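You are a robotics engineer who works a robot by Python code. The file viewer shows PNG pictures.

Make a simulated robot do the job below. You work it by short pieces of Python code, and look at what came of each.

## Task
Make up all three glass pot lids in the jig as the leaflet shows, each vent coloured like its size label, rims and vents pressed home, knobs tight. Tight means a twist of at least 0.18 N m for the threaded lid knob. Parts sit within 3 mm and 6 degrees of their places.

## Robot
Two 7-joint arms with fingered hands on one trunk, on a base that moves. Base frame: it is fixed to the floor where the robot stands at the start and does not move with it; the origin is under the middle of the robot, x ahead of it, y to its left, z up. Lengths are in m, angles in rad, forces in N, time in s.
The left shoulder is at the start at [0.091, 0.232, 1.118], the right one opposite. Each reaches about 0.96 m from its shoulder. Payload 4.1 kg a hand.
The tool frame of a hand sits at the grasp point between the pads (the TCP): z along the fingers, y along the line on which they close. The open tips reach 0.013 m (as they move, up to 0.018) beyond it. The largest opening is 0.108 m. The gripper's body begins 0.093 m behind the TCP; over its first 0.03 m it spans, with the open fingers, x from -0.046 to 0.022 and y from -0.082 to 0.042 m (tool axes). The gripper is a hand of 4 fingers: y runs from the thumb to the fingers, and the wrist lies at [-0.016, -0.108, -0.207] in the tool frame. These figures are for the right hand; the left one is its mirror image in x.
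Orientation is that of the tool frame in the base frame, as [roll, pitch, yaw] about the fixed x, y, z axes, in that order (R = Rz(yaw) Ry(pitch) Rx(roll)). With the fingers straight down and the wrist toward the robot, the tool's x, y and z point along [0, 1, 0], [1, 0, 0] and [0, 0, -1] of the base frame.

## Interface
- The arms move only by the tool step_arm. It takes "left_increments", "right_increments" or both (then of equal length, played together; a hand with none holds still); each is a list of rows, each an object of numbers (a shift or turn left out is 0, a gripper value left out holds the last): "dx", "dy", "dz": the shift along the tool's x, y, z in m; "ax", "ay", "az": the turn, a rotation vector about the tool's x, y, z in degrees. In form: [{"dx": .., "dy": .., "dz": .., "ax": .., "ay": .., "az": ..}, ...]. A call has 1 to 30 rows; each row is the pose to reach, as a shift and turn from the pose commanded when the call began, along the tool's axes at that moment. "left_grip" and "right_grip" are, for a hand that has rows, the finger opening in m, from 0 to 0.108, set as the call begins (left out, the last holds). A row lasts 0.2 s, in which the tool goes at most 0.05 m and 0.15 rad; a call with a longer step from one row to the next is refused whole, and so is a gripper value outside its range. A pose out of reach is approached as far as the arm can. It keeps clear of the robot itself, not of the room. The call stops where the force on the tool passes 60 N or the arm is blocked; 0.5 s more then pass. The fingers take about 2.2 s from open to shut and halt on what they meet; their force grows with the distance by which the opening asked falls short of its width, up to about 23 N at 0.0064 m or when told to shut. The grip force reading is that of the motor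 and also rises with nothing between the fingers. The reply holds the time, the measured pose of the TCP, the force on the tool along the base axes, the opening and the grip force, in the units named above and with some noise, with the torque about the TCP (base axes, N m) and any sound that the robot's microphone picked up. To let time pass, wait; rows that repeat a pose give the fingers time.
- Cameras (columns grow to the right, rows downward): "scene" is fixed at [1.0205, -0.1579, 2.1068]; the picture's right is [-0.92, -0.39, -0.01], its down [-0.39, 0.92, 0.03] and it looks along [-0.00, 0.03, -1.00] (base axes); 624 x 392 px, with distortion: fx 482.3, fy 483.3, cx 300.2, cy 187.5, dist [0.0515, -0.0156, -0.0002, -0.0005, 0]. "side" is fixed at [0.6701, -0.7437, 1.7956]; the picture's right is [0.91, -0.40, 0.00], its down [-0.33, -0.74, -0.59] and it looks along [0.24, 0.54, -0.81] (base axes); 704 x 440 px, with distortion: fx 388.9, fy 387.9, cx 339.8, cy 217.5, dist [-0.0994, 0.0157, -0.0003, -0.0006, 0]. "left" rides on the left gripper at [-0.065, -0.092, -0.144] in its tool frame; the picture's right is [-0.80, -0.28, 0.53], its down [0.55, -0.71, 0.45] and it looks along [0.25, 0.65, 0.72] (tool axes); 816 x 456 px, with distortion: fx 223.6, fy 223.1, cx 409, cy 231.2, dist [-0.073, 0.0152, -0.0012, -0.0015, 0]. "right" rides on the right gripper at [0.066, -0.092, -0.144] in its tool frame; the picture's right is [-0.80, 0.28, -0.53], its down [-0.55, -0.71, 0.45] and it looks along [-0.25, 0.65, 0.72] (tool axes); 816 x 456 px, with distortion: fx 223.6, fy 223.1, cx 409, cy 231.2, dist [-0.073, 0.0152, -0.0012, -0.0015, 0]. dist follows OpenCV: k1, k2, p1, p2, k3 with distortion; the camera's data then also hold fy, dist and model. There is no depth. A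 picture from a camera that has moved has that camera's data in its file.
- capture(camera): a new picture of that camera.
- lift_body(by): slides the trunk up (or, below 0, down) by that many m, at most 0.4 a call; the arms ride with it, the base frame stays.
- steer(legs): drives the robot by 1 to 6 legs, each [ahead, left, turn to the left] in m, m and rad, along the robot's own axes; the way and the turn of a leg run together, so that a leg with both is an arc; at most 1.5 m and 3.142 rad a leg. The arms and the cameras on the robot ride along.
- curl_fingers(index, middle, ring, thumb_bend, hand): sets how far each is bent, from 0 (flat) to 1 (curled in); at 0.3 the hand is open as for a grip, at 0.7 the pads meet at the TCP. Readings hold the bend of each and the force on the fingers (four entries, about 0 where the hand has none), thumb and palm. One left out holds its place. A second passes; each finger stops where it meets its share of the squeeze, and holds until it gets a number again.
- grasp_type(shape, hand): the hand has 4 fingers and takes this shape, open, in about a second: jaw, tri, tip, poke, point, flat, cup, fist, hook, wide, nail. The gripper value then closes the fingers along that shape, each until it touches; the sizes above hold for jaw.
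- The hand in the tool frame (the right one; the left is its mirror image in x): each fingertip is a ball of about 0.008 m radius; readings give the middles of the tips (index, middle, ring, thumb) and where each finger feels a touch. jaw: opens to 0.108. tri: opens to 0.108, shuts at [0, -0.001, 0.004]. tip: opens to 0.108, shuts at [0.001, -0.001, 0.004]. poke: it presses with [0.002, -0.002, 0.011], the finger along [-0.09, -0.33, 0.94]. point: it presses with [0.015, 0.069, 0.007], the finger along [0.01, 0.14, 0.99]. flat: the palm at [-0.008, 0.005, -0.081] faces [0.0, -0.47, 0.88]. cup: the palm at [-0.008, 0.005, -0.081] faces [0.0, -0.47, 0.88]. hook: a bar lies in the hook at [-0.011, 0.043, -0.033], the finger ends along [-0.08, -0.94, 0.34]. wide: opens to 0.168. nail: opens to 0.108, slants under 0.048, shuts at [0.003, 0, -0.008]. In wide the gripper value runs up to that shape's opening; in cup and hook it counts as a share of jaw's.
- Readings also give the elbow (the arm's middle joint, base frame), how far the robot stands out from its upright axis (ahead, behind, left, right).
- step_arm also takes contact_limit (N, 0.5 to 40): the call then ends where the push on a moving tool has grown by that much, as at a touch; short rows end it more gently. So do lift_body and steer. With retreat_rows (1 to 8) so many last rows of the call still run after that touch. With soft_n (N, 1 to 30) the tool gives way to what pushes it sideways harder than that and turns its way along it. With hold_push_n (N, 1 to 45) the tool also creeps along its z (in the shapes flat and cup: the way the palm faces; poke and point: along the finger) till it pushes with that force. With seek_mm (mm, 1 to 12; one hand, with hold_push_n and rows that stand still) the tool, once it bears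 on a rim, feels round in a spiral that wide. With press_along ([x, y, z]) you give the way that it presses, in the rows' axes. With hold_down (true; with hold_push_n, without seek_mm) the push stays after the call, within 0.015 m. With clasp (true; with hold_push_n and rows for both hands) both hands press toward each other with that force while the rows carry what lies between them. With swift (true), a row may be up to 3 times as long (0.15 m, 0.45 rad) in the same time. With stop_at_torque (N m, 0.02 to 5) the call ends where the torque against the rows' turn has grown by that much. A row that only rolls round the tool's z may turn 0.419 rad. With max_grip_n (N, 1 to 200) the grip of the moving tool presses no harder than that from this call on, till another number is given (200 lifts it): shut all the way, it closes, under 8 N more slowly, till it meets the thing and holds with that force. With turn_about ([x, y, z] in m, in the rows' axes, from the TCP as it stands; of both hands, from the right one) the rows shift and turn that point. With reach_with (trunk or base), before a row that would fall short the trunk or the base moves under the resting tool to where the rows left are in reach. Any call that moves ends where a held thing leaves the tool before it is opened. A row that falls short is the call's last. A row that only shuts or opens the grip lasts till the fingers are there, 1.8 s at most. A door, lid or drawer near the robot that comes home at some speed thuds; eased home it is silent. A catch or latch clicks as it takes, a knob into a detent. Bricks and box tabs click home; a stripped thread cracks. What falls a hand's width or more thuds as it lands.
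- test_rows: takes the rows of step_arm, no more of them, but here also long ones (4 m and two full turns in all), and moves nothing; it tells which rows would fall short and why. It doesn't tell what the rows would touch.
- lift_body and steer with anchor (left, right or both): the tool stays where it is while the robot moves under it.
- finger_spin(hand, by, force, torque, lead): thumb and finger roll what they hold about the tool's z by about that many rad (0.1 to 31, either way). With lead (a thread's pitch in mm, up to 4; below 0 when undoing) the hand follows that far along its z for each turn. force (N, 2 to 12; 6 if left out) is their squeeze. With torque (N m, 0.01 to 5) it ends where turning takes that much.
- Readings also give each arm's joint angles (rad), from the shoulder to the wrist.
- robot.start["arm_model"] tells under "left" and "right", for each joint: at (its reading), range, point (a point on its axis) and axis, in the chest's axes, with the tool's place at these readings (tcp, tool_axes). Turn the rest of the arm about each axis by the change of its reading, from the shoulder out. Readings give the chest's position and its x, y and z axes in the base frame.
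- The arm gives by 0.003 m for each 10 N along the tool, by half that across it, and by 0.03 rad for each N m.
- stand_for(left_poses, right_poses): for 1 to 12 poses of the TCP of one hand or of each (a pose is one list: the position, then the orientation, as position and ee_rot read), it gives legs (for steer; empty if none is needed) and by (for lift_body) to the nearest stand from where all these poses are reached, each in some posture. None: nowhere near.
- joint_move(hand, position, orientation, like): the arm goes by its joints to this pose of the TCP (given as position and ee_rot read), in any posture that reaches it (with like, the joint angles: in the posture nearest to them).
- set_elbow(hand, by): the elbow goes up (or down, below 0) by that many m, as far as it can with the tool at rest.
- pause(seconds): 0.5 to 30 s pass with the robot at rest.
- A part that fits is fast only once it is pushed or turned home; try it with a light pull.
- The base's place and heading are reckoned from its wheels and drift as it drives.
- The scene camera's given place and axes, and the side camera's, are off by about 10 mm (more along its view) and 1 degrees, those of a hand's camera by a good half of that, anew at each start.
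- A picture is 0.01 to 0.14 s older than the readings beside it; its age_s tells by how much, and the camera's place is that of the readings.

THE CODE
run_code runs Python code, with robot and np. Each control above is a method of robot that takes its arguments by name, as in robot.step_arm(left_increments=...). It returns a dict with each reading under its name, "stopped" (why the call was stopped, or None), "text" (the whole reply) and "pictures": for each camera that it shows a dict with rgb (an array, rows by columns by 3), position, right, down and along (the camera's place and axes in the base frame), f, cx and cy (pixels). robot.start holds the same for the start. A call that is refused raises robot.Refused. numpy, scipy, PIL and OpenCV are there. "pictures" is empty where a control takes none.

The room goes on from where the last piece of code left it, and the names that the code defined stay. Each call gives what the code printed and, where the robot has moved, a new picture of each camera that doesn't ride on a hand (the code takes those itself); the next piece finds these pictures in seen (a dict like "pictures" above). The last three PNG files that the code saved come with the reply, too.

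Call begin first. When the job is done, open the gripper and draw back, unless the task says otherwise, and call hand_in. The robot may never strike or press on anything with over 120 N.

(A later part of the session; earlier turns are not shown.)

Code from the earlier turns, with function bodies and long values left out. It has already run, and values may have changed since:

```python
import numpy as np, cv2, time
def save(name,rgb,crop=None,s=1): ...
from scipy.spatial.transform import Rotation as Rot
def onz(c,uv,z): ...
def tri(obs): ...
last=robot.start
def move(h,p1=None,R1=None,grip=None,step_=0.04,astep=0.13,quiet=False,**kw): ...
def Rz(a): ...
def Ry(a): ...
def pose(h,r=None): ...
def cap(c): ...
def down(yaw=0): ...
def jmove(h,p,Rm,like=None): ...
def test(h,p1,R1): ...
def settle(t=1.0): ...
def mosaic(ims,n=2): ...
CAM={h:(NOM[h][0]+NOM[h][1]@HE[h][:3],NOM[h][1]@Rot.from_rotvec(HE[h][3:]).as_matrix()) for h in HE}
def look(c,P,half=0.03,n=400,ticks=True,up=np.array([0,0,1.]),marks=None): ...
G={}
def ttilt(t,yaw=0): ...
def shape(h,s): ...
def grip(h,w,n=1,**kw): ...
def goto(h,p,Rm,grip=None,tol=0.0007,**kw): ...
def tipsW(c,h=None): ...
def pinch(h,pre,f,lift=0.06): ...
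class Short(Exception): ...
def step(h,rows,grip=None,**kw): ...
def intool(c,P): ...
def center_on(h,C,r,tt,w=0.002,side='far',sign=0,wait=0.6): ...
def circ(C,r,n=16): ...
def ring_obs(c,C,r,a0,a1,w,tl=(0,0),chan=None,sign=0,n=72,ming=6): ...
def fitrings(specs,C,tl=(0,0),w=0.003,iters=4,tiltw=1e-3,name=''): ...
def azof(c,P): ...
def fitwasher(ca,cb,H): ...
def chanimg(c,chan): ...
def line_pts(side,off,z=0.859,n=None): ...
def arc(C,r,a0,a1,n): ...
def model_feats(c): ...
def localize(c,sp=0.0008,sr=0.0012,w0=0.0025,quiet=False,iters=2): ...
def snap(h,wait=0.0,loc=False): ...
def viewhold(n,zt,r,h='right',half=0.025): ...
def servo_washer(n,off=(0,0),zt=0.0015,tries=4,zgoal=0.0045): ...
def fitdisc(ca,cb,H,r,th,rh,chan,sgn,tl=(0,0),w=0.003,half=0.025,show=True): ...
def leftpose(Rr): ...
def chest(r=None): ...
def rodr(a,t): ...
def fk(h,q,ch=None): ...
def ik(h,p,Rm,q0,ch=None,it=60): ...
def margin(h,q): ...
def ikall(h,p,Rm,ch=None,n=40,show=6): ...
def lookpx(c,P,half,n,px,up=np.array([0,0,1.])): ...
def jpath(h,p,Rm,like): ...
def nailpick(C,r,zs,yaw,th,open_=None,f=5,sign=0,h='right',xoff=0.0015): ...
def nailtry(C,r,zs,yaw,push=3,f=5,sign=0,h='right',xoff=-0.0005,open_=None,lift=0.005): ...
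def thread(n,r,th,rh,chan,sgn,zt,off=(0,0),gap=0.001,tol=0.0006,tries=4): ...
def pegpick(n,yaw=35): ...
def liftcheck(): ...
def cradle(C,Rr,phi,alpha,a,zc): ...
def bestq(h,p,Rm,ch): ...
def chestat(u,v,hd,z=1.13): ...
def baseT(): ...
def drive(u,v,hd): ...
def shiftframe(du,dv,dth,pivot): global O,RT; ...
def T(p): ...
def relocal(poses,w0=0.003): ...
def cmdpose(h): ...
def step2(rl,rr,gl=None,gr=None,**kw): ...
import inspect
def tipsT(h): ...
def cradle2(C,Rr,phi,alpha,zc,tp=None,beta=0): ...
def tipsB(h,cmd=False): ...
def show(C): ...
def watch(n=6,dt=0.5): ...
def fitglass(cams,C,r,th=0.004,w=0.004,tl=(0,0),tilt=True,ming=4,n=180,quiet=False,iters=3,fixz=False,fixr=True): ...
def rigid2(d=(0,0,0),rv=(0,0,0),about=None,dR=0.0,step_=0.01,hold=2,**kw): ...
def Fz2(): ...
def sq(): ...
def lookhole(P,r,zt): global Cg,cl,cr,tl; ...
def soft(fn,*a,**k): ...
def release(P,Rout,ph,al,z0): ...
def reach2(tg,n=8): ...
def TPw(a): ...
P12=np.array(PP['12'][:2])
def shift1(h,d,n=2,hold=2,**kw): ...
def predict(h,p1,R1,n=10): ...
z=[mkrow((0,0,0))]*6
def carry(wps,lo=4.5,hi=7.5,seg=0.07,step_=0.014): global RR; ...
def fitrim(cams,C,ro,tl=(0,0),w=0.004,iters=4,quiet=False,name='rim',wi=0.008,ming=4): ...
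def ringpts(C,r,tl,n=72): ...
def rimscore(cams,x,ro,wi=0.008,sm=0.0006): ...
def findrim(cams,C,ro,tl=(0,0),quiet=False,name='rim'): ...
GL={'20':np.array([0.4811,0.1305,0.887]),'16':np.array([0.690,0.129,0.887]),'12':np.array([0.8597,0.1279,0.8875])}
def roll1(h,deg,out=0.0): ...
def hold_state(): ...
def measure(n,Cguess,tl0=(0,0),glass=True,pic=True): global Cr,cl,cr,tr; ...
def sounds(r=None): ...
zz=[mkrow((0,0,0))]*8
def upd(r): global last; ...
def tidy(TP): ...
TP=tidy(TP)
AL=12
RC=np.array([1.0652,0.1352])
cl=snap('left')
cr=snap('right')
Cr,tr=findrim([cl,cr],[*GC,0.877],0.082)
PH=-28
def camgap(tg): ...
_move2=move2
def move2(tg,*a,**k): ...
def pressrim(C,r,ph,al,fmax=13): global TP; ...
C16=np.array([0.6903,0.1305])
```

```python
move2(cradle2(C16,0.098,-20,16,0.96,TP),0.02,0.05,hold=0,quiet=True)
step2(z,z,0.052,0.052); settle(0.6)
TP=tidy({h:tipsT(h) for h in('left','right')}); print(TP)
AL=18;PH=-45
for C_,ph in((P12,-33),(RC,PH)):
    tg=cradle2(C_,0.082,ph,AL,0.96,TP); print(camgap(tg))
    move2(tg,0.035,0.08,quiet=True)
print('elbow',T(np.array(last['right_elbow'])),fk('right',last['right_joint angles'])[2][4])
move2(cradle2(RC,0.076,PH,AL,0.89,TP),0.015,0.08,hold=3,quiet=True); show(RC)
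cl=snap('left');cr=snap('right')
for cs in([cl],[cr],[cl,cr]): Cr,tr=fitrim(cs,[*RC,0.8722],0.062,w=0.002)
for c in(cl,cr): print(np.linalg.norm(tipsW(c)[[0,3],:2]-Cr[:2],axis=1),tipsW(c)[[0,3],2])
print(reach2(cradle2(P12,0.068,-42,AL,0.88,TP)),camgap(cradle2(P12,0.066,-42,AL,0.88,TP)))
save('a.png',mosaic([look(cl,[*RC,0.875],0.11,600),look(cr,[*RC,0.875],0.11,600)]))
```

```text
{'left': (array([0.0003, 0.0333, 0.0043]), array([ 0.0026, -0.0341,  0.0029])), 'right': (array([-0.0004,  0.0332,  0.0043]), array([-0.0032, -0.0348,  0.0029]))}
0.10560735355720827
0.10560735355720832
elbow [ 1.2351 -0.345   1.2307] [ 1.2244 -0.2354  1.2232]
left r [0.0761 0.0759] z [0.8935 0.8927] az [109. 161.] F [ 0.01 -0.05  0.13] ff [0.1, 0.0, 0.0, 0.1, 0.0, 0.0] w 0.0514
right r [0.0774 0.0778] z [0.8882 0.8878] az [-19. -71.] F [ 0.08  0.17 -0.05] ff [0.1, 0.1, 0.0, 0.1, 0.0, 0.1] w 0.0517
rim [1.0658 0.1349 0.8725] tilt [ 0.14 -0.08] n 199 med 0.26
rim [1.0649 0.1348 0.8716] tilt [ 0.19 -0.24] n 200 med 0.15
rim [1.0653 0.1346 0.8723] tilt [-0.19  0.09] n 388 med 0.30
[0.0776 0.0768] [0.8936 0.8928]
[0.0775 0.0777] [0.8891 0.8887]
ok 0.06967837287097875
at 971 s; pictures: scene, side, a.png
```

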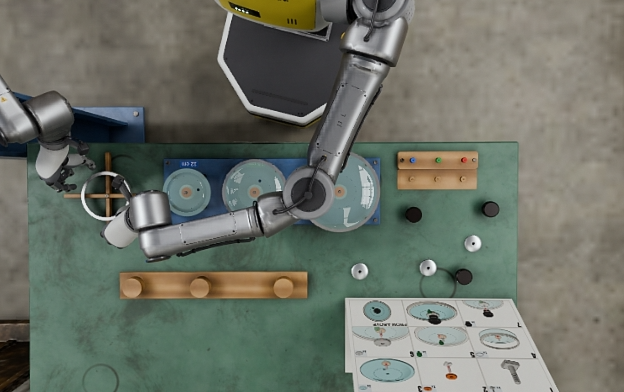

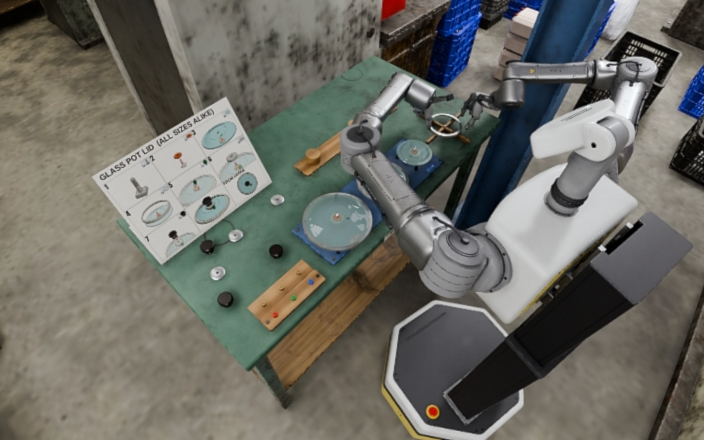

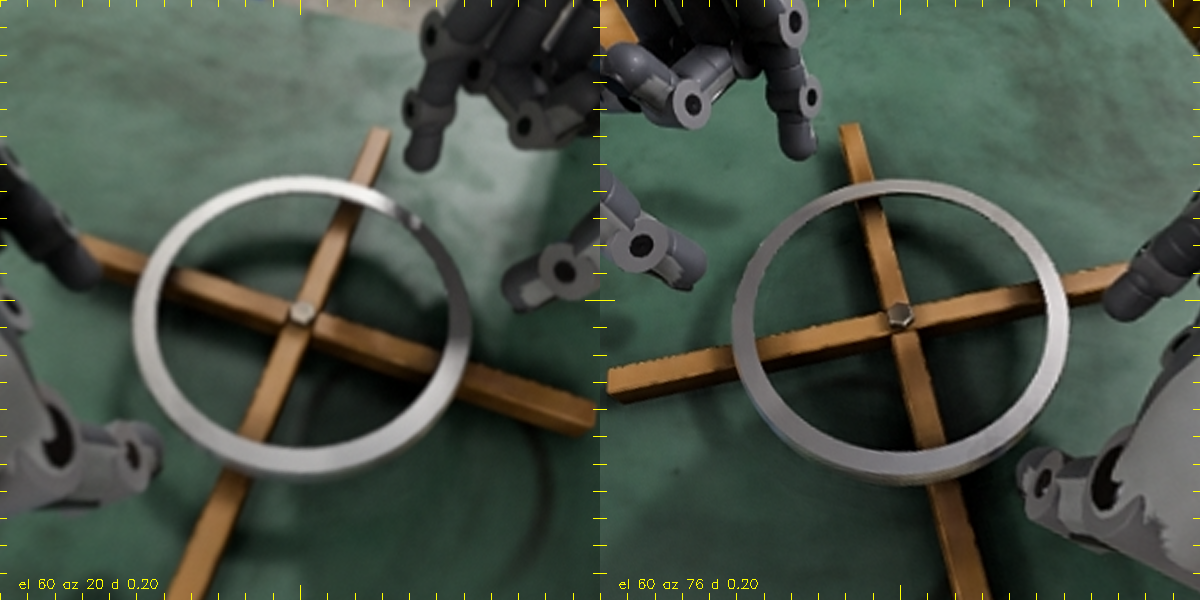

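```python
GC=np.array([1.0653,0.1348]); ZC=0.8665
move2(cradle2(GC,0.0740,PH,AL,ZC+0.004,TP),0.005,0.05,hold=2,contact_limit=2.5,quiet=True); show(GC)
move2(cradle2(GC,0.0730,PH,AL,ZC,TP),0.002,0.05,hold=3,contact_limit=2.5,quiet=True); show(GC)
cl=snap('left');cr=snap('right')
for cs in([cl],[cr]): Cr,tr=fitrim(cs,[*RC,0.8722],0.062,w=0.002); print(tipsW(cs[0])[[0,3],2]-Cr[2],np.linalg.norm(tipsW(cs[0])[[0,3],:2]-Cr[:2],axis=1))
```

```text
left r [0.0725 0.0748] z [0.8727 0.8719] az [110. 164.] F [ 0.04 -0.08 -0.35] ff [0.0, 0.0, 0.0, 0.0, 0.0, 0.0] w 0.0514
right r [0.0719 0.0737] z [0.8705 0.8701] az [-18. -74.] F [0.37 0.12 0.19] ff [0.1, 0.0, 0.1, 0.0, 0.1, 0.0] w 0.0517
left r [0.0739 0.0741] z [0.8691 0.8683] az [108. 162.] F [-0.02 -0.12  0.15] ff [0.0, 0.1, 0.1, 0.1, 0.0, 0.0] w 0.0514
right r [0.0712 0.0715] z [0.8666 0.8662] az [-17. -74.] F [-0.05  0.04  0.25] ff [0.0, 0.0, 0.0, 0.0, 0.1, 0.0] w 0.0517
rim [1.0652 0.1355 0.8728] tilt [ 0.09 -0.13] n 197 med 0.25
[-0.0041 -0.0048] [0.0736 0.074 ]
rim [1.0657 0.1362 0.8711] tilt [ 0.28 -0.38] n 198 med 0.17
[-0.0055 -0.0059] [0.0723 0.0738]
at 974 s; pictures: scene, side
```

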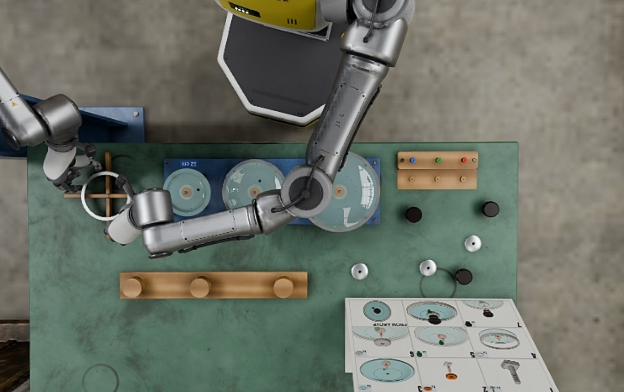

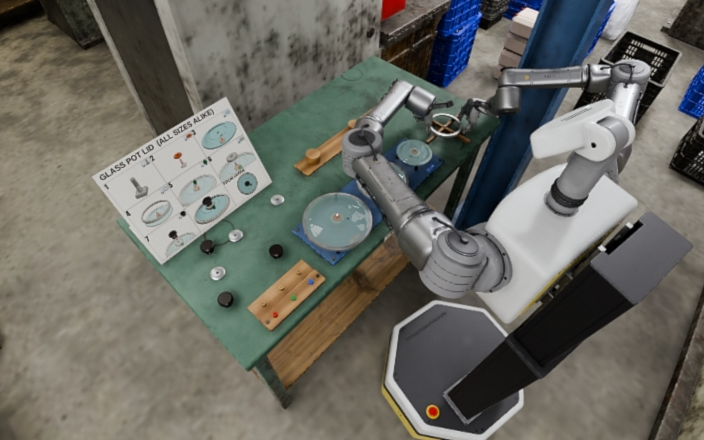

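```python
GC=np.array([1.0654,0.1353])
for RR in (0.0698,0.0685,0.0675,0.0665,0.0655,0.0645):
    soft(move2,cradle2(GC,RR,PH,AL,ZC,TP),0.001,0.05,hold=2,quiet=True); print('RR',round(RR,4),end=' '); hold_state()
    if sq()>5.5: break
show(GC)
soft(move2,cradle2(GC,RR,PH,AL,ZC+0.005,TP),0.002,0.05,hold=2,quiet=True); hold_state()
settle(1.0); hold_state()
cl=snap('left');cr=snap('right')
save('a.png',mosaic([look(cl,[*GC,0.875],0.11,600),look(cr,[*GC,0.875],0.11,600)]))
Cr,tr=findrim([cl,cr],[*GC,0.877],0.062); show(GC)
```

```text
RR 0.0698 sq 0.9 Fz 0.1 [[0.2, 0.5], [0.4, 0.3]] [[None, 5.4], [5.8, 4.6]] 0.0525 0.0522
RR 0.0685 sq 2.6 Fz 0.4 [[1.3, 1.5], [1.4, 1.5]] [[5.8, 4.9], [6.3, 6.0]] 0.0533 0.0527
RR 0.0675 sq 5.5 Fz 0.7 [[3.2, 2.4], [1.8, 3.7]] [[6.6, 5.5], [6.5, 5.2]] 0.0519 0.0535
RR 0.0665 sq 6.1 Fz 0.4 [[4.1, 3.1], [2.9, 3.8]] [[5.9, 4.9], [5.1, 3.7]] 0.0536 0.0538
left r [0.0677 0.0681] z [0.8697 0.8695] az [105. 165.] F [-4.28  4.48  0.1 ] ff [4.1, 0.0, 0.0, 0.1, 3.1, 0.0] w 0.0536
right r [0.0686 0.0689] z [0.8671 0.8678] az [-14. -74.] F [ 3.76 -4.75  0.3 ] ff [2.9, 0.0, 0.0, 0.1, 3.8, 0.1] w 0.0538
sq 6.2 Fz -0.5 [[4.2, 3.0], [2.7, 4.0]] [[6.3, 5.4], [5.7, 5.3]] 0.0526 0.0512
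sq 6.1 Fz -0.7 [[3.9, 3.5], [2.6, 4.6]] [[5.0, 5.0], [5.8, 5.5]] 0.0514 0.0527
rim [1.0651 0.136  0.8773] tilt [ 0.62 -0.95] n 395 med 0.24
left r [0.0686 0.0699] z [0.8726 0.8703] az [106. 165.] F [-3.7   4.91 -0.41] ff [3.9, 0.0, 0.1, 0.0, 3.5, 0.1] w 0.0514
right r [0.0678 0.0677] z [0.8729 0.8715] az [-15. -76.] F [ 4.15 -4.51 -0.29] ff [2.6, 0.0, 0.1, 0.0, 4.6, 0.1] w 0.0527
at 982 s; pictures: scene, side, a.png
```

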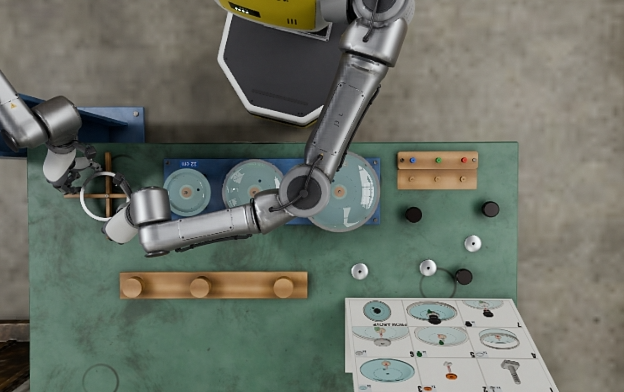

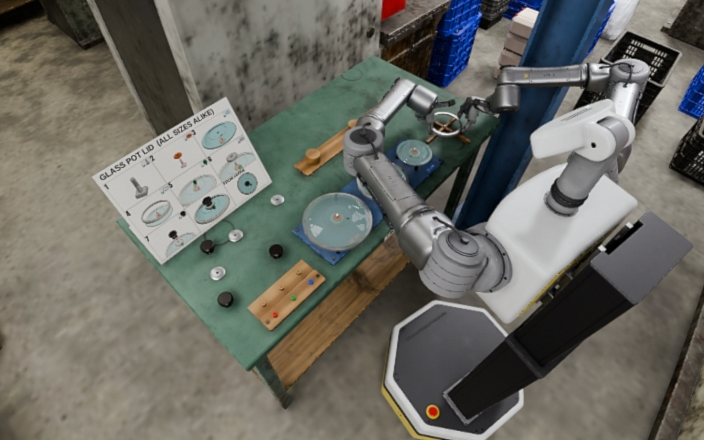

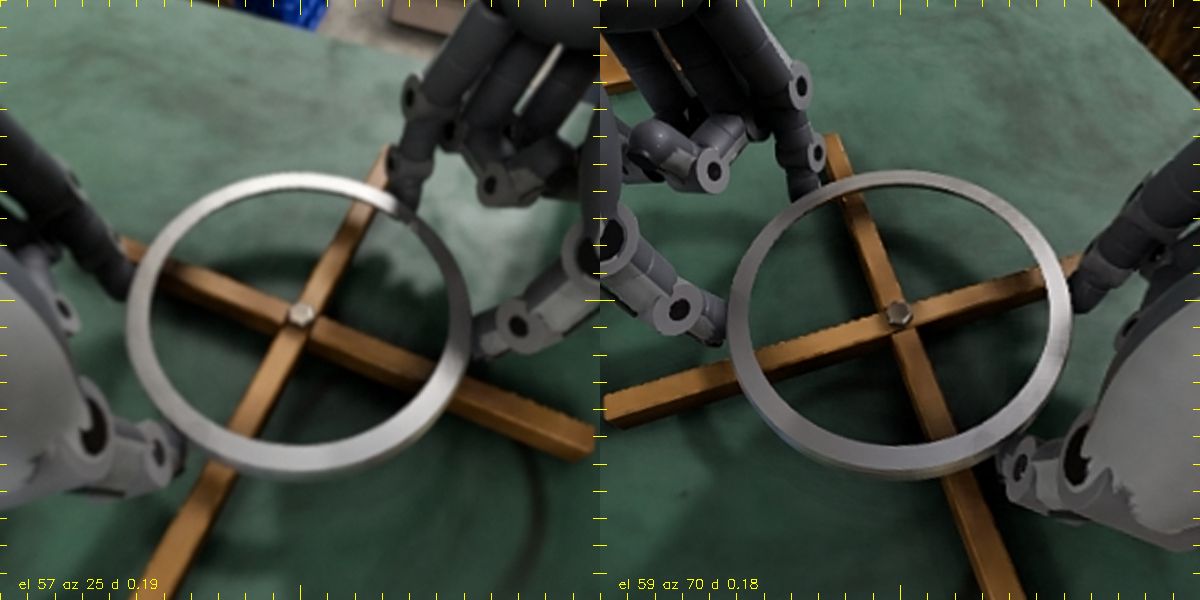

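```python
RR=0.0660
carry([(GC,PH,ZC+0.005),(GC,PH,0.930),(GL['12'][:2],-42,0.930),(GL['12'][:2],-42,0.900)],lo=5.5,hi=10)
PH=-42
ds=measure('12',GL['12']+[0,0,0.0185]); show(P12)
```

```text
1.065 0.135 RR 0.0660 sq 11.3 [[6.5, 5.7], [4.7, 7.3]] [[5.1, 3.9], [6.1, 4.3]] 0.0539 0.0536
0.997 0.133 RR 0.0667 sq 6.6 [[5.5, 2.8], [2.9, 5.2]] [[4.8, 5.4], [7.5, 4.7]] 0.0518 0.0495
0.928 0.130 RR 0.0667 sq 6.6 [[5.7, 2.5], [3.0, 5.0]] [[6.5, 5.7], [6.2, 5.4]] 0.0518 0.0517
0.860 0.128 RR 0.0667 sq 8.1 [[5.6, 3.7], [3.6, 5.5]] [[5.6, 5.4], [6.1, 4.9]] 0.0514 0.0519
0.860 0.128 RR 0.0667 sq 5.1 [[4.4, 1.7], [2.1, 4.2]] [[5.3, 5.1], [5.5, 4.6]] 0.0518 0.0525
loc left dp [0.  0.8 0.7] dr [ 0.02 -0.01  0.01] n 89 inl 44
loc right dp [-0.5  0.   0.5] dr [0.02 0.01 0.  ] n 116 inl 59
rim [0.8597 0.1294 0.9063] tilt [-0.26 -0.86] n 387 med 0.27
left rim [0.8603 0.1293 0.9059] [ 0.48 -0.99] glass [0.8591 0.1281 0.8875] d [ 1.2  1.3 18.4]
right rim [0.8593 0.1299 0.9055] [-0.09 -1.42] glass [0.86   0.1278 0.8875] d [-0.7  2.1 18. ]
left r [0.0684 0.0696] z [0.9002 0.8996] az [109. 167.] F [-2.92  4.2  -0.32] ff [4.4, 0.0, 0.0, 0.0, 1.7, 0.0] w 0.0518
right r [0.069 0.068] z [0.9004 0.9005] az [-11. -70.] F [ 2.8  -4.68  0.13] ff [2.1, 0.0, 0.0, 0.1, 4.2, 0.0] w 0.0525
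at 991 s; pictures: scene, side, a.png
```

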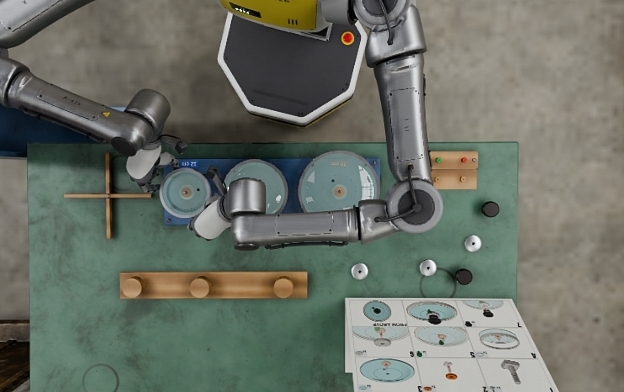

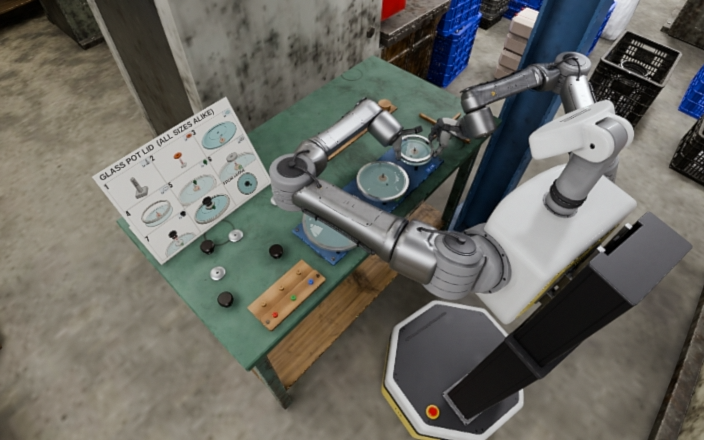

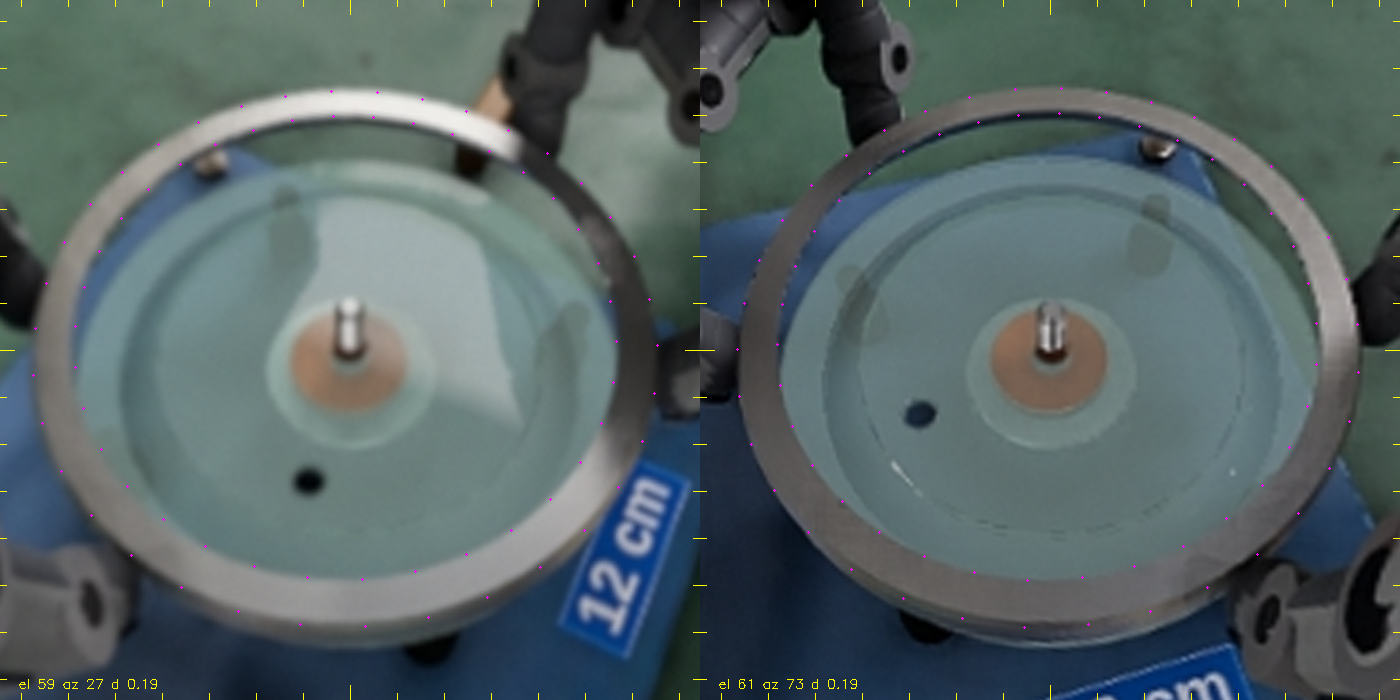

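```python
soft(rigid2,(-0.0002,-0.0015,-0.007),(0,1.0,0),about=Cr,dR=-0.0003,step_=0.003,hold=3); hold_state()
ds=measure('12',GL['12']+[0,0,0.0113],pic=False)
d=Cr-GL['12']; print(d)
if np.hypot(*d[:2])<1.8e-3:
    soft(rigid2,(-0.7*d[0],-0.7*d[1],-0.003),step_=0.002,hold=3); hold_state()
    for i in range(7):
        if Fz2()>1.5: break
        soft(rigid2,(0,0,-0.0015),step_=0.002,hold=3); hold_state(); print(last['left_mean force'][2],last['right_mean force'][2])
ds=measure('12',[*Cr[:2],(tipsB('right')[[0,3],2].mean()+tipsB('left')[[0,3],2].mean())/2+0.0055],glass=False); show(P12)
```

```text
sq 5.5 Fz -0.5 [[3.2, 3.1], [2.8, 3.5]] [[5.7, 4.3], [5.7, 4.0]] 0.0523 0.0527
loc left dp [ 0.1 -0.1  0.8] dr [-0.01 -0.02 -0.01] n 85 inl 49
loc right dp [0.1 0.3 0.8] dr [ 0.03 -0.01  0.03] n 104 inl 61
rim [0.8601 0.1272 0.9   ] tilt [0.18 0.47] n 375 med 0.31
left rim [0.8609 0.1271 0.8991] [ 0.93 -0.02] glass [0.8596 0.1285 0.8875] d [ 1.3 -1.4 11.6]
right rim [0.8595 0.128  0.8989] [ 0.48 -0.33] glass [0.86   0.1278 0.8875] d [-0.5  0.2 11.4]
[ 0.0004 -0.0007  0.0125]
sq 6.1 Fz -0.2 [[3.8, 3.1], [3.7, 3.5]] [[5.8, 5.5], [6.2, 5.5]] 0.0518 0.0503
sq 6.3 Fz -0.1 [[3.3, 3.6], [3.4, 3.7]] [[6.4, 4.6], [5.3, 5.5]] 0.0518 0.0517
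-0.14 0.0
sq 6.2 Fz -0.3 [[3.0, 3.8], [3.6, 3.4]] [[6.4, 5.4], [6.2, 5.2]] 0.052 0.0517
-0.09 -0.24
sq 5.4 Fz -1.2 [[2.8, 3.4], [3.4, 2.7]] [[5.5, 5.1], [4.6, 5.1]] 0.0527 0.0534
-0.75 -0.49
sq 7.0 Fz -0.2 [[3.1, 4.4], [4.5, 3.6]] [[5.7, 5.3], [6.5, 5.4]] 0.0518 0.0524
0.02 -0.23
sq 8.0 Fz -0.3 [[4.2, 4.3], [4.4, 4.1]] [[5.4, 4.2], [6.3, 5.1]] 0.0538 0.0524
0.11 -0.41
sq 7.8 Fz -0.2 [[2.6, 5.9], [5.0, 3.3]] [[6.0, 5.8], [5.6, 5.2]] 0.0499 0.0521
-0.15 -0.01
sq 9.2 Fz -0.5 [[3.7, 6.4], [6.1, 3.8]] [[6.3, 5.1], [5.9, 4.8]] 0.0525 0.0521
-0.43 -0.09
loc left dp [-0.6  0.6  0.2] dr [0.02 0.01 0.04] n 84 inl 40
loc right dp [-0.2  1.1 -0.1] dr [0.05 0.   0.01] n 95 inl 46
rim [0.86   0.1281 0.8873] tilt [0.63 0.68] n 383 med 0.31
left rim [0.8605 0.1282 0.8868] [ 1.09 -0.03] glass [0.8597 0.1279 0.8875] d [ 0.8  0.3 -0.7]
right rim [0.8594 0.1286 0.8866] [0.68 0.01] glass [0.8597 0.1279 0.8875] d [-0.3  0.7 -0.9]
left r [0.0689 0.0682] z [0.8823 0.8819] az [108. 168.] F [-7.68  5.26 -0.43] ff [3.7, 0.1, 0.0, 0.0, 6.4, 0.0] w 0.0525
right r [0.0679 0.0698] z [0.88  0.881] az [-14. -73.] F [ 7.66 -5.43 -0.09] ff [6.1, 0.0, 0.0, 0.1, 3.8, 0.0] w 0.0521
at 1002 s; pictures: scene, side, a.png
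```

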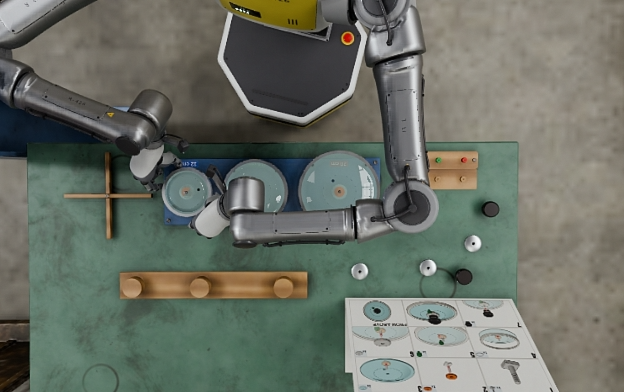

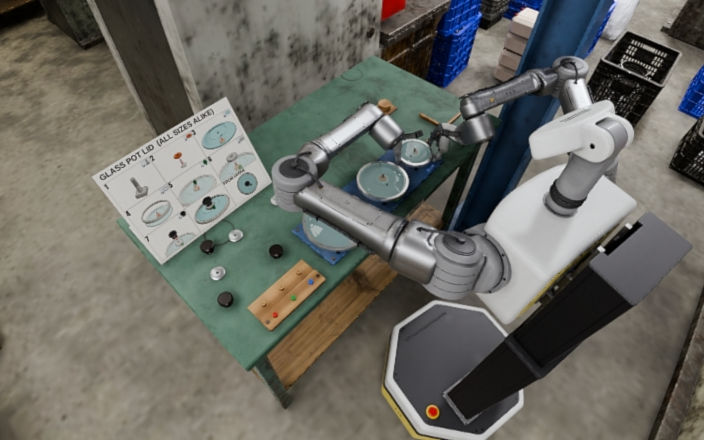

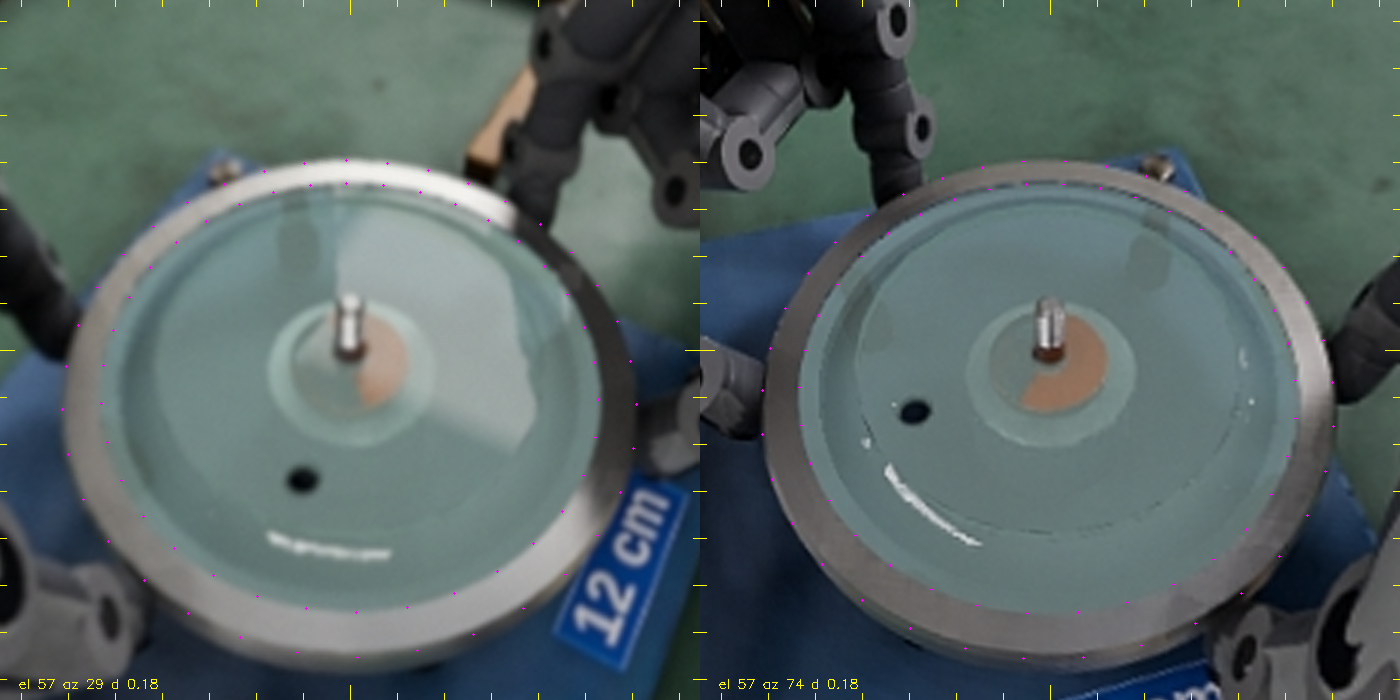

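```python
C12=np.array([0.8600,0.1283])
soft(rigid2,(0,0,-0.001),step_=0.002,hold=3); hold_state()
for i in range(3):
    r=soft(move2,cradle2(C12,0.0735,PH,AL,0.881,TP),0.002,0.03,hold=2,quiet=True)
    if r is not None: break
show(C12)
move2(cradle2(C12,0.075,PH,AL,0.906,TP),0.006,0.05,hold=1,quiet=True)
ds=measure('12',[*C12,0.887],glass=False,pic=False)
C12=Cr[:2].copy()
move2(cradle2(C12,0.072,-38,23,0.908,TP),0.006,0.04,hold=0,quiet=True)
pressrim(C12,0.0590,-38,23,fmax=10)
move2(cradle2(C12,0.08,-38,20,0.92,TP),0.01,0.05,hold=2,quiet=True)
ds=measure('12',[*C12,0.887],glass=False)
```

```text
sq 8.7 Fz 1.5 [[3.2, 5.8], [5.9, 3.3]] [[6.4, 5.5], [4.9, 4.7]] 0.0528 0.0529
left r [0.0715 0.0733] z [0.8822 0.8807] az [111. 166.] F [ 0.25  0.07 -0.41] ff [0.1, 0.0, 0.1, 0.0, 0.1, 0.0] w 0.0516
right r [0.0725 0.0742] z [0.8802 0.881 ] az [-15. -70.] F [ 0.32  0.22 -0.16] ff [0.1, 0.0, 0.0, 0.0, 0.0, 0.0] w 0.0504
loc left dp [-0.7 -0.1  1.2] dr [ 0.    0.02 -0.  ] n 86 inl 43
loc right dp [ 0.1 -0.   0.3] dr [ 0.05 -0.   -0.02] n 112 inl 64
rim [0.8596 0.1277 0.8867] tilt [-0.06  0.09] n 384 med 0.25
left rim [0.8602 0.1276 0.8857] [ 0.62 -0.45] glass [0.8597 0.1279 0.8875] d [ 0.5 -0.3 -1.8]
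right rim [0.8593 0.1282 0.886 ] [ 0.19 -0.47] glass [0.8597 0.1279 0.8875] d [-0.4  0.3 -1.5]
camgap 0.07931642003247029
left r [0.0595 0.0598] z [0.9028 0.9019] az [108. 176.] F [-0.03 -0.26  0.02] ff [0.0, 0.2, 0.1, 0.0, 0.0, 0.1] w 0.0514
right r [0.0593 0.06  ] z [0.9031 0.904 ] az [ -4. -73.] F [-0.09  0.02 -0.18] ff [0.0, 0.0, 0.0, 0.0, 0.0, 0.0] w 0.0504
>>> 1011.0 heard: snap
z 0.8990 [1.21, 3.51] [[0.1, 2.2], [0.0, 2.8]]
z 0.8975 [5.68, 6.73] [[2.0, 2.9], [0.1, 7.0]]
z 0.8960 [6.2, 9.22] [[0.0, 5.8], [0.9, 8.9]]
z 0.8945 [12.47, 10.6] [[0.0, 11.7], [2.6, 9.4]]
left r [0.0599 0.0602] z [0.8995 0.8987] az [109. 177.] F [-0.01  0.64 12.47] ff [0.0, 0.1, 0.1, 0.0, 11.7, 0.1] w 0.0537
right r [0.0607 0.0605] z [0.8983 0.899 ] az [ -4. -72.] F [ 3.23 -1.91 10.6 ] ff [2.6, 0.0, 0.0, 0.0, 9.4, 0.1] w 0.0529
loc left dp [0.1 0.5 0.2] dr [0.   0.01 0.  ] n 96 inl 54
loc right dp [-0.1  0.5  0.7] dr [ 0.05  0.03 -0.03] n 114 inl 60
rim [0.8589 0.128  0.8872] tilt [-0.09  0.15] n 390 med 0.20
left rim [0.8594 0.1281 0.8863] [ 0.52 -0.4 ] glass [0.8597 0.1279 0.8875] d [-0.3  0.2 -1.2]
right rim [0.8587 0.1282 0.8869] [-0.   -0.15] glass [0.8597 0.1279 0.8875] d [-1.   0.3 -0.6]
at 1016 s; pictures: scene, side, a.png
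```

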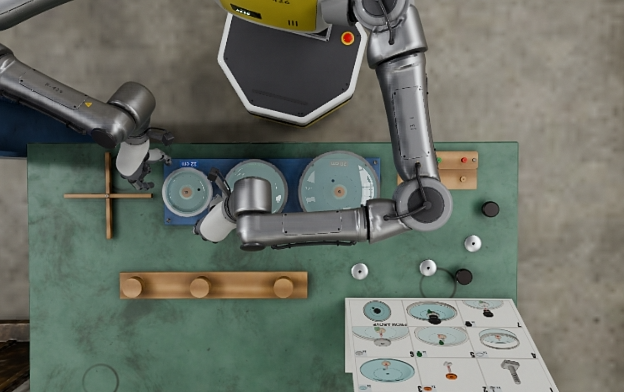

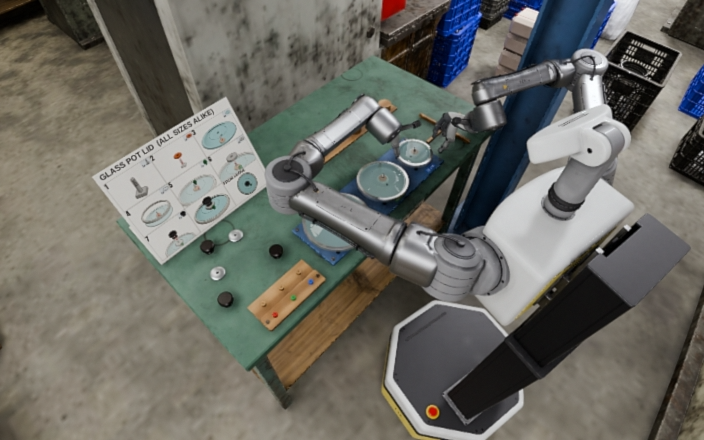

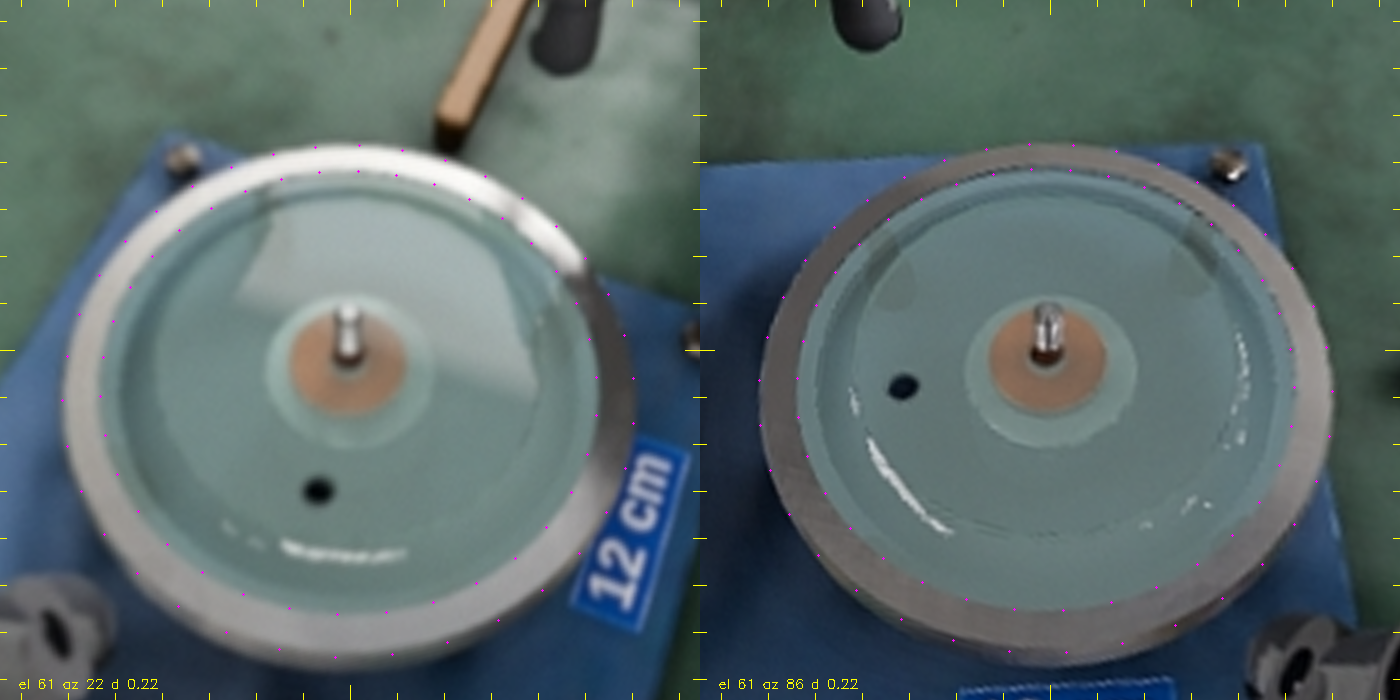

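```python
move2(cradle2(C12,0.10,-33,16,0.975,TP),0.02,0.05,hold=0,quiet=True)
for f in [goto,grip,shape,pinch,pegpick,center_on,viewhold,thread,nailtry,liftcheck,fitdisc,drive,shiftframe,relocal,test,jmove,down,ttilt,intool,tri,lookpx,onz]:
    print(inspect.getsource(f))
print({k:(np.round(v[0],4).tolist(),round(float(v[1]),4)) for k,v in G.items()})
```

```text
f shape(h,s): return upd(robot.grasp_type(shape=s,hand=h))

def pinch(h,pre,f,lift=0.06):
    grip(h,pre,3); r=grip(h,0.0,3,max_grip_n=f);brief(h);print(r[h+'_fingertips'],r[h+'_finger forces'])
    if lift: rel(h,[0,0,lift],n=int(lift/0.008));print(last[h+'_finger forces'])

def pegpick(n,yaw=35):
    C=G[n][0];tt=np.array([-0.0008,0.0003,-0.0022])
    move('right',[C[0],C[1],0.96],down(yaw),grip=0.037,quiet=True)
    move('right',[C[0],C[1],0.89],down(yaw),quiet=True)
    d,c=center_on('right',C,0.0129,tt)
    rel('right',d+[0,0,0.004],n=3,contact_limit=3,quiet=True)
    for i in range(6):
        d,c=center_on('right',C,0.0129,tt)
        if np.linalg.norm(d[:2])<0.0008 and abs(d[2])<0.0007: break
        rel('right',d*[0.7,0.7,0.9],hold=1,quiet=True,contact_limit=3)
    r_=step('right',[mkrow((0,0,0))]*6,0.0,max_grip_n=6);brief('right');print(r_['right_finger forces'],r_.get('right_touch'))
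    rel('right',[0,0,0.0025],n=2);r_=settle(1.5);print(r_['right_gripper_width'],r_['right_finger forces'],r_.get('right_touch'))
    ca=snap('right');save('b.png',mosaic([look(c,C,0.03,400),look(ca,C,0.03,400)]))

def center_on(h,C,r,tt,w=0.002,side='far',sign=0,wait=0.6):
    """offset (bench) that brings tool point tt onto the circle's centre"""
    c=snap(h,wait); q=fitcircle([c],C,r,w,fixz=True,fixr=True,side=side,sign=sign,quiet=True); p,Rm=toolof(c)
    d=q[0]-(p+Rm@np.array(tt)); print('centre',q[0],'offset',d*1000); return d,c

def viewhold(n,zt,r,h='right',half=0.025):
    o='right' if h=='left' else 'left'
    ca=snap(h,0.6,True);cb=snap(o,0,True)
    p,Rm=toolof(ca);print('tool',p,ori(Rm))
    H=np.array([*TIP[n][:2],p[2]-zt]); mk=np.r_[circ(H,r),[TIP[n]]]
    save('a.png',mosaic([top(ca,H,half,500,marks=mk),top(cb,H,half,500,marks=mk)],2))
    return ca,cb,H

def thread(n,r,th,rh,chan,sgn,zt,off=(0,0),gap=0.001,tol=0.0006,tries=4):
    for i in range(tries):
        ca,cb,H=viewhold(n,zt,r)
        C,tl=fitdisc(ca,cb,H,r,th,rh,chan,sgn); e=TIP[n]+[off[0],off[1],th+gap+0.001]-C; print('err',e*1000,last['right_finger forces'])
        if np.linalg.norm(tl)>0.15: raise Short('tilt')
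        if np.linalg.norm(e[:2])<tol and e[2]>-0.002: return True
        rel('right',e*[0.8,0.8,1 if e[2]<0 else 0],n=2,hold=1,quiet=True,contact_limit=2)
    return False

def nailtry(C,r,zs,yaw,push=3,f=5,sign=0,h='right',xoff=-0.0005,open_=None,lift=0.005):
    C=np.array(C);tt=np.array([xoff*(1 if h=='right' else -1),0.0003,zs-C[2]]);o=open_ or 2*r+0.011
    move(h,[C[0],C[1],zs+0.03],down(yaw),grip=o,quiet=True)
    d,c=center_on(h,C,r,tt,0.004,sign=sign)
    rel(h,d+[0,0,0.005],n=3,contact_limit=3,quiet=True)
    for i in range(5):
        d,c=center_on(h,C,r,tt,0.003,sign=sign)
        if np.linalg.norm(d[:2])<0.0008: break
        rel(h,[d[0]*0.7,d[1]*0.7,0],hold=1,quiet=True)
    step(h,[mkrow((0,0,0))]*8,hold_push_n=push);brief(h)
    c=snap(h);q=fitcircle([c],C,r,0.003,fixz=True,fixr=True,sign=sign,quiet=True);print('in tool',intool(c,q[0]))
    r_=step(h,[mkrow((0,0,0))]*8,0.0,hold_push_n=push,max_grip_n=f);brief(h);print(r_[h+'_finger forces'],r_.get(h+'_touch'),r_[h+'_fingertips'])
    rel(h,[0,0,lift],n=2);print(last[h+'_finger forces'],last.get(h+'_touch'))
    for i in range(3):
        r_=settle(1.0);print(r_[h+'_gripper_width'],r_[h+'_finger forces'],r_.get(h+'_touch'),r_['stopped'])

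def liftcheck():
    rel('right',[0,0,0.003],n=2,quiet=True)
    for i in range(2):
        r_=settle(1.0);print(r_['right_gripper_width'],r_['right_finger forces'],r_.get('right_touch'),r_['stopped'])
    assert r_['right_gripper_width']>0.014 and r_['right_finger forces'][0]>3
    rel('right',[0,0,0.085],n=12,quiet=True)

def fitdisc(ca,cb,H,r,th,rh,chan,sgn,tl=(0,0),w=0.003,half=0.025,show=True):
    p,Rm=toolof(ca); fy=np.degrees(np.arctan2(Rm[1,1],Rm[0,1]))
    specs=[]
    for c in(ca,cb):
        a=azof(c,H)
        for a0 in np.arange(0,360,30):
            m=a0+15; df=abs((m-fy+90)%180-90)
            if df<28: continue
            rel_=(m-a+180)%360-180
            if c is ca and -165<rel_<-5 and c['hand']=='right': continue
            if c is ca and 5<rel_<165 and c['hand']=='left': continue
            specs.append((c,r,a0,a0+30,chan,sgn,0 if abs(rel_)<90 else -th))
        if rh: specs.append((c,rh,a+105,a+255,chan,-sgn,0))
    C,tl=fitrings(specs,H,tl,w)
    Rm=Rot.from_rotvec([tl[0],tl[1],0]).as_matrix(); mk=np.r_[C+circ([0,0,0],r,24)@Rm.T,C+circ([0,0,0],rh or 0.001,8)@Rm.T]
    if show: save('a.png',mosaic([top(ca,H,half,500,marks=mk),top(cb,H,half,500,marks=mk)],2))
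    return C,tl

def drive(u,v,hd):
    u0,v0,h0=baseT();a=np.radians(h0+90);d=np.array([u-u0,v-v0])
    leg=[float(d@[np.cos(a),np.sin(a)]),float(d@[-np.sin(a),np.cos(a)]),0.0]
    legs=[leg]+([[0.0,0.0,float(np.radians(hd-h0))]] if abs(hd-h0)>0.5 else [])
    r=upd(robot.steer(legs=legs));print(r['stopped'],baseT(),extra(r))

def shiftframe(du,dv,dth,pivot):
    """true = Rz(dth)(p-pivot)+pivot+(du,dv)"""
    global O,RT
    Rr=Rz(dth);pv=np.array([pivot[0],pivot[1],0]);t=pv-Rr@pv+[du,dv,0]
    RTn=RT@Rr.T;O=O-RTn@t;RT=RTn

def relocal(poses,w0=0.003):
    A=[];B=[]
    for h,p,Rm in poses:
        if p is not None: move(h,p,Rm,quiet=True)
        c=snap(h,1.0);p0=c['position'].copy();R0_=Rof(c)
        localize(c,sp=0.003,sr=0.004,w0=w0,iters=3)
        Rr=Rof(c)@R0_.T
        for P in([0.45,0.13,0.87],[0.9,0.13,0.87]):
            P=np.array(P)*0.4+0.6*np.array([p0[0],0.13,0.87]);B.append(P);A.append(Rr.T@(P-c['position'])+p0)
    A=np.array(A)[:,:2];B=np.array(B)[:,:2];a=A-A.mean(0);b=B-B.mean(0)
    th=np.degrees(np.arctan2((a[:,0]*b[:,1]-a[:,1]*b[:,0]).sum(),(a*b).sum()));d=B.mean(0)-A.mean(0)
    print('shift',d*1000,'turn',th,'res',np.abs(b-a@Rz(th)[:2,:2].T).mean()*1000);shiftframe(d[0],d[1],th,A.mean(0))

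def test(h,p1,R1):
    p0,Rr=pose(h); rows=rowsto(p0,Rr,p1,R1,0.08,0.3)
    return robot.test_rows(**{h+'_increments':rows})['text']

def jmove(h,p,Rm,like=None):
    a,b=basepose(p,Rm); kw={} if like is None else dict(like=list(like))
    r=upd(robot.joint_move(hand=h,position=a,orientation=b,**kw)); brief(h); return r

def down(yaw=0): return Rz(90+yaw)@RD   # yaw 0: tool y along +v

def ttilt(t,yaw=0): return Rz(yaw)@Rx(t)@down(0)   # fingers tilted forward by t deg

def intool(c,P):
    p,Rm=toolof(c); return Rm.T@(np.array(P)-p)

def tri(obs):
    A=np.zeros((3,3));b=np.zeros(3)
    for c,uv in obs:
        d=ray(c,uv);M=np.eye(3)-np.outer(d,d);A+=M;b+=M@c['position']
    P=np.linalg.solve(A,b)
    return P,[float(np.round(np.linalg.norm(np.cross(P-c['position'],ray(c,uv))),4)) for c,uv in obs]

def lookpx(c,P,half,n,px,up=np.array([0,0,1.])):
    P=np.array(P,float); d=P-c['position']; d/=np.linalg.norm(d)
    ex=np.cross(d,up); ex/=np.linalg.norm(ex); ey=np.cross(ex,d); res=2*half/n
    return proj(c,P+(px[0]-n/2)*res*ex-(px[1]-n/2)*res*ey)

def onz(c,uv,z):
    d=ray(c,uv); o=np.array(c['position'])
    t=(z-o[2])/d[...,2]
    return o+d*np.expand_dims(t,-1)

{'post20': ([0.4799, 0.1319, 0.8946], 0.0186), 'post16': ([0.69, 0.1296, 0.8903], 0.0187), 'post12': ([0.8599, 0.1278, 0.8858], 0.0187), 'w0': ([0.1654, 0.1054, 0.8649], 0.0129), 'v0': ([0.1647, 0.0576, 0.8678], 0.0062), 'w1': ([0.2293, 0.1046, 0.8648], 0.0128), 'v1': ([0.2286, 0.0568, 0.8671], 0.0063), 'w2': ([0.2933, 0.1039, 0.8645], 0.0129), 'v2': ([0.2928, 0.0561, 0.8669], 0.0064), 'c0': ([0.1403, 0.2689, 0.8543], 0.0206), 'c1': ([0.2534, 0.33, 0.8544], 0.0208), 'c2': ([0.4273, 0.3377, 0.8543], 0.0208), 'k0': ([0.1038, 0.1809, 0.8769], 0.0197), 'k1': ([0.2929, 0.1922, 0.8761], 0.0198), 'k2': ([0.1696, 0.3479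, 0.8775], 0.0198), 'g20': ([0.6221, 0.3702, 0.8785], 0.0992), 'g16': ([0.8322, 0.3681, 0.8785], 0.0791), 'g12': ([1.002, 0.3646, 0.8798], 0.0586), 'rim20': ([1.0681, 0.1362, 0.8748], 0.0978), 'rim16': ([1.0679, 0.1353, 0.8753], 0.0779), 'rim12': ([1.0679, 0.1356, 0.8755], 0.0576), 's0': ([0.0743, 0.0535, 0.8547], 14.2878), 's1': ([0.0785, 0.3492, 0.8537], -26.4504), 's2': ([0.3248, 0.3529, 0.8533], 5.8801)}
at 1017 s; pictures: scene, side
```

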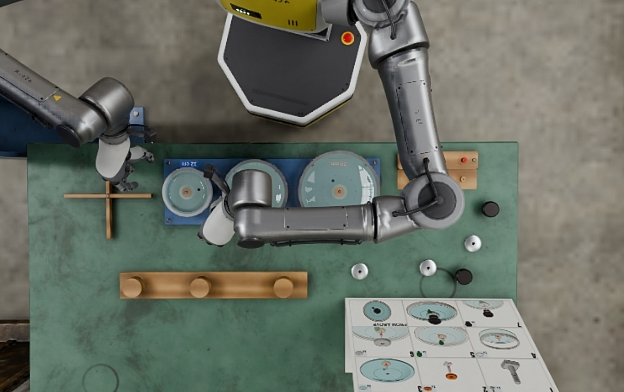

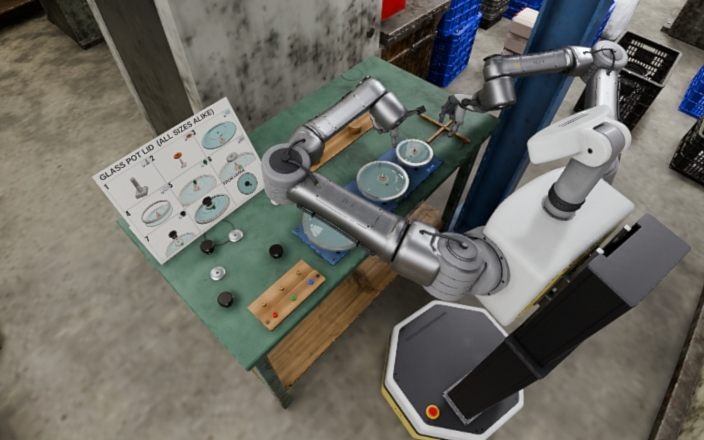

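```python
_step=step
def rowpose(p,Rm,row):
    d=np.array([row.get(k,0) for k in('dx','dy','dz')]); rv=np.radians([row.get(k,0) for k in('ax','ay','az')])
    return p+Rm@d,Rm@Rot.from_rotvec(rv).as_matrix()
def segd(a0,a1,b0,b1):
    t=np.linspace(0,1,9)[:,None]; A=a0+(a1-a0)*t;B=b0+(b1-b0)*t
    return np.linalg.norm(A[:,None]-B[None],axis=2).min()
def handgap(h,p,Rm,po,Ro):
    """rough free gap between the two hands (cameras, bodies)"""
    o='left' if h=='right' else 'right'
    def parts(k,p,Rm):
        s=1 if k=='right' else -1
        return [(p+Rm@CAM[k][0],p+Rm@np.array([s*0.02,-0.085,-0.17]),0.022),(p+Rm@np.array([-s*0.012,0,-0.02]),p+Rm@np.array([-s*0.016,-0.03,-0.11]),0.04),(p+Rm@np.array([-s*0.016,-0.03,-0.11]),p+Rm@np.array([-s*0.016,-0.108,-0.207]),0.055)]
    return min(segd(a[0],a[1],b[0],b[1])-a[2]-b[2] for a in parts(h,p,Rm) for b in parts(o,po,Ro))
def step(h,rows,grip=None,**kw):
    o='left' if h=='right' else 'right'; p,Rm=pose(h); po,Ro=pose(o); g0=handgap(h,p,Rm,po,Ro)
    for row in rows:
        g=handgap(h,*rowpose(p,Rm,row),po,Ro)
        if g<0.012 and g<g0-0.002: raise Short('hands too close %.3f'%g)
    return _step(h,rows,grip,**kw)
print(handgap('left',*pose('left'),*pose('right')))
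move('left',[0.60,0.12,0.98],down(-15),quiet=True)
move('left',[0.30,0.10,0.98],down(0),quiet=True)
move('right',[0.72,0.10,0.99],Rz(0)@Ry(15)@down(0),quiet=True)
move('left',[0.215,0.075,0.915],down(0),grip=0.03)
c1=snap('left',0.6)
save('a.png',mosaic([look(c1,G[k][0],0.02,400) for k in('v0','v1','v2')],3))
move('left',[0.24,0.25,1.02],ttilt(35,0),quiet=True)
c2=snap('left',0.6)
save('b.png',c2['rgb'],s=2)
print(last['left_joint angles'],last['right_joint angles'])
```

```text
0.0843909553448424
left t 1025.5 p [0.2143 0.0761 0.9133] ori [0.03 0.   0.22] F [-0.8  0.4 -0.8] T [0.02 0.01 0.  ] w 0.0275 gf 0.1 stop  stops so far: 1, the hardest at 73 N
[1.616, 2.142, -1.728, 2.3, -2.707, 0.661, -1.639] [1.555, 0.906, -1.199, 2.124, -1.969, 1.208, -1.66]
at 1028 s; pictures: scene, side, a.png, b.png
```

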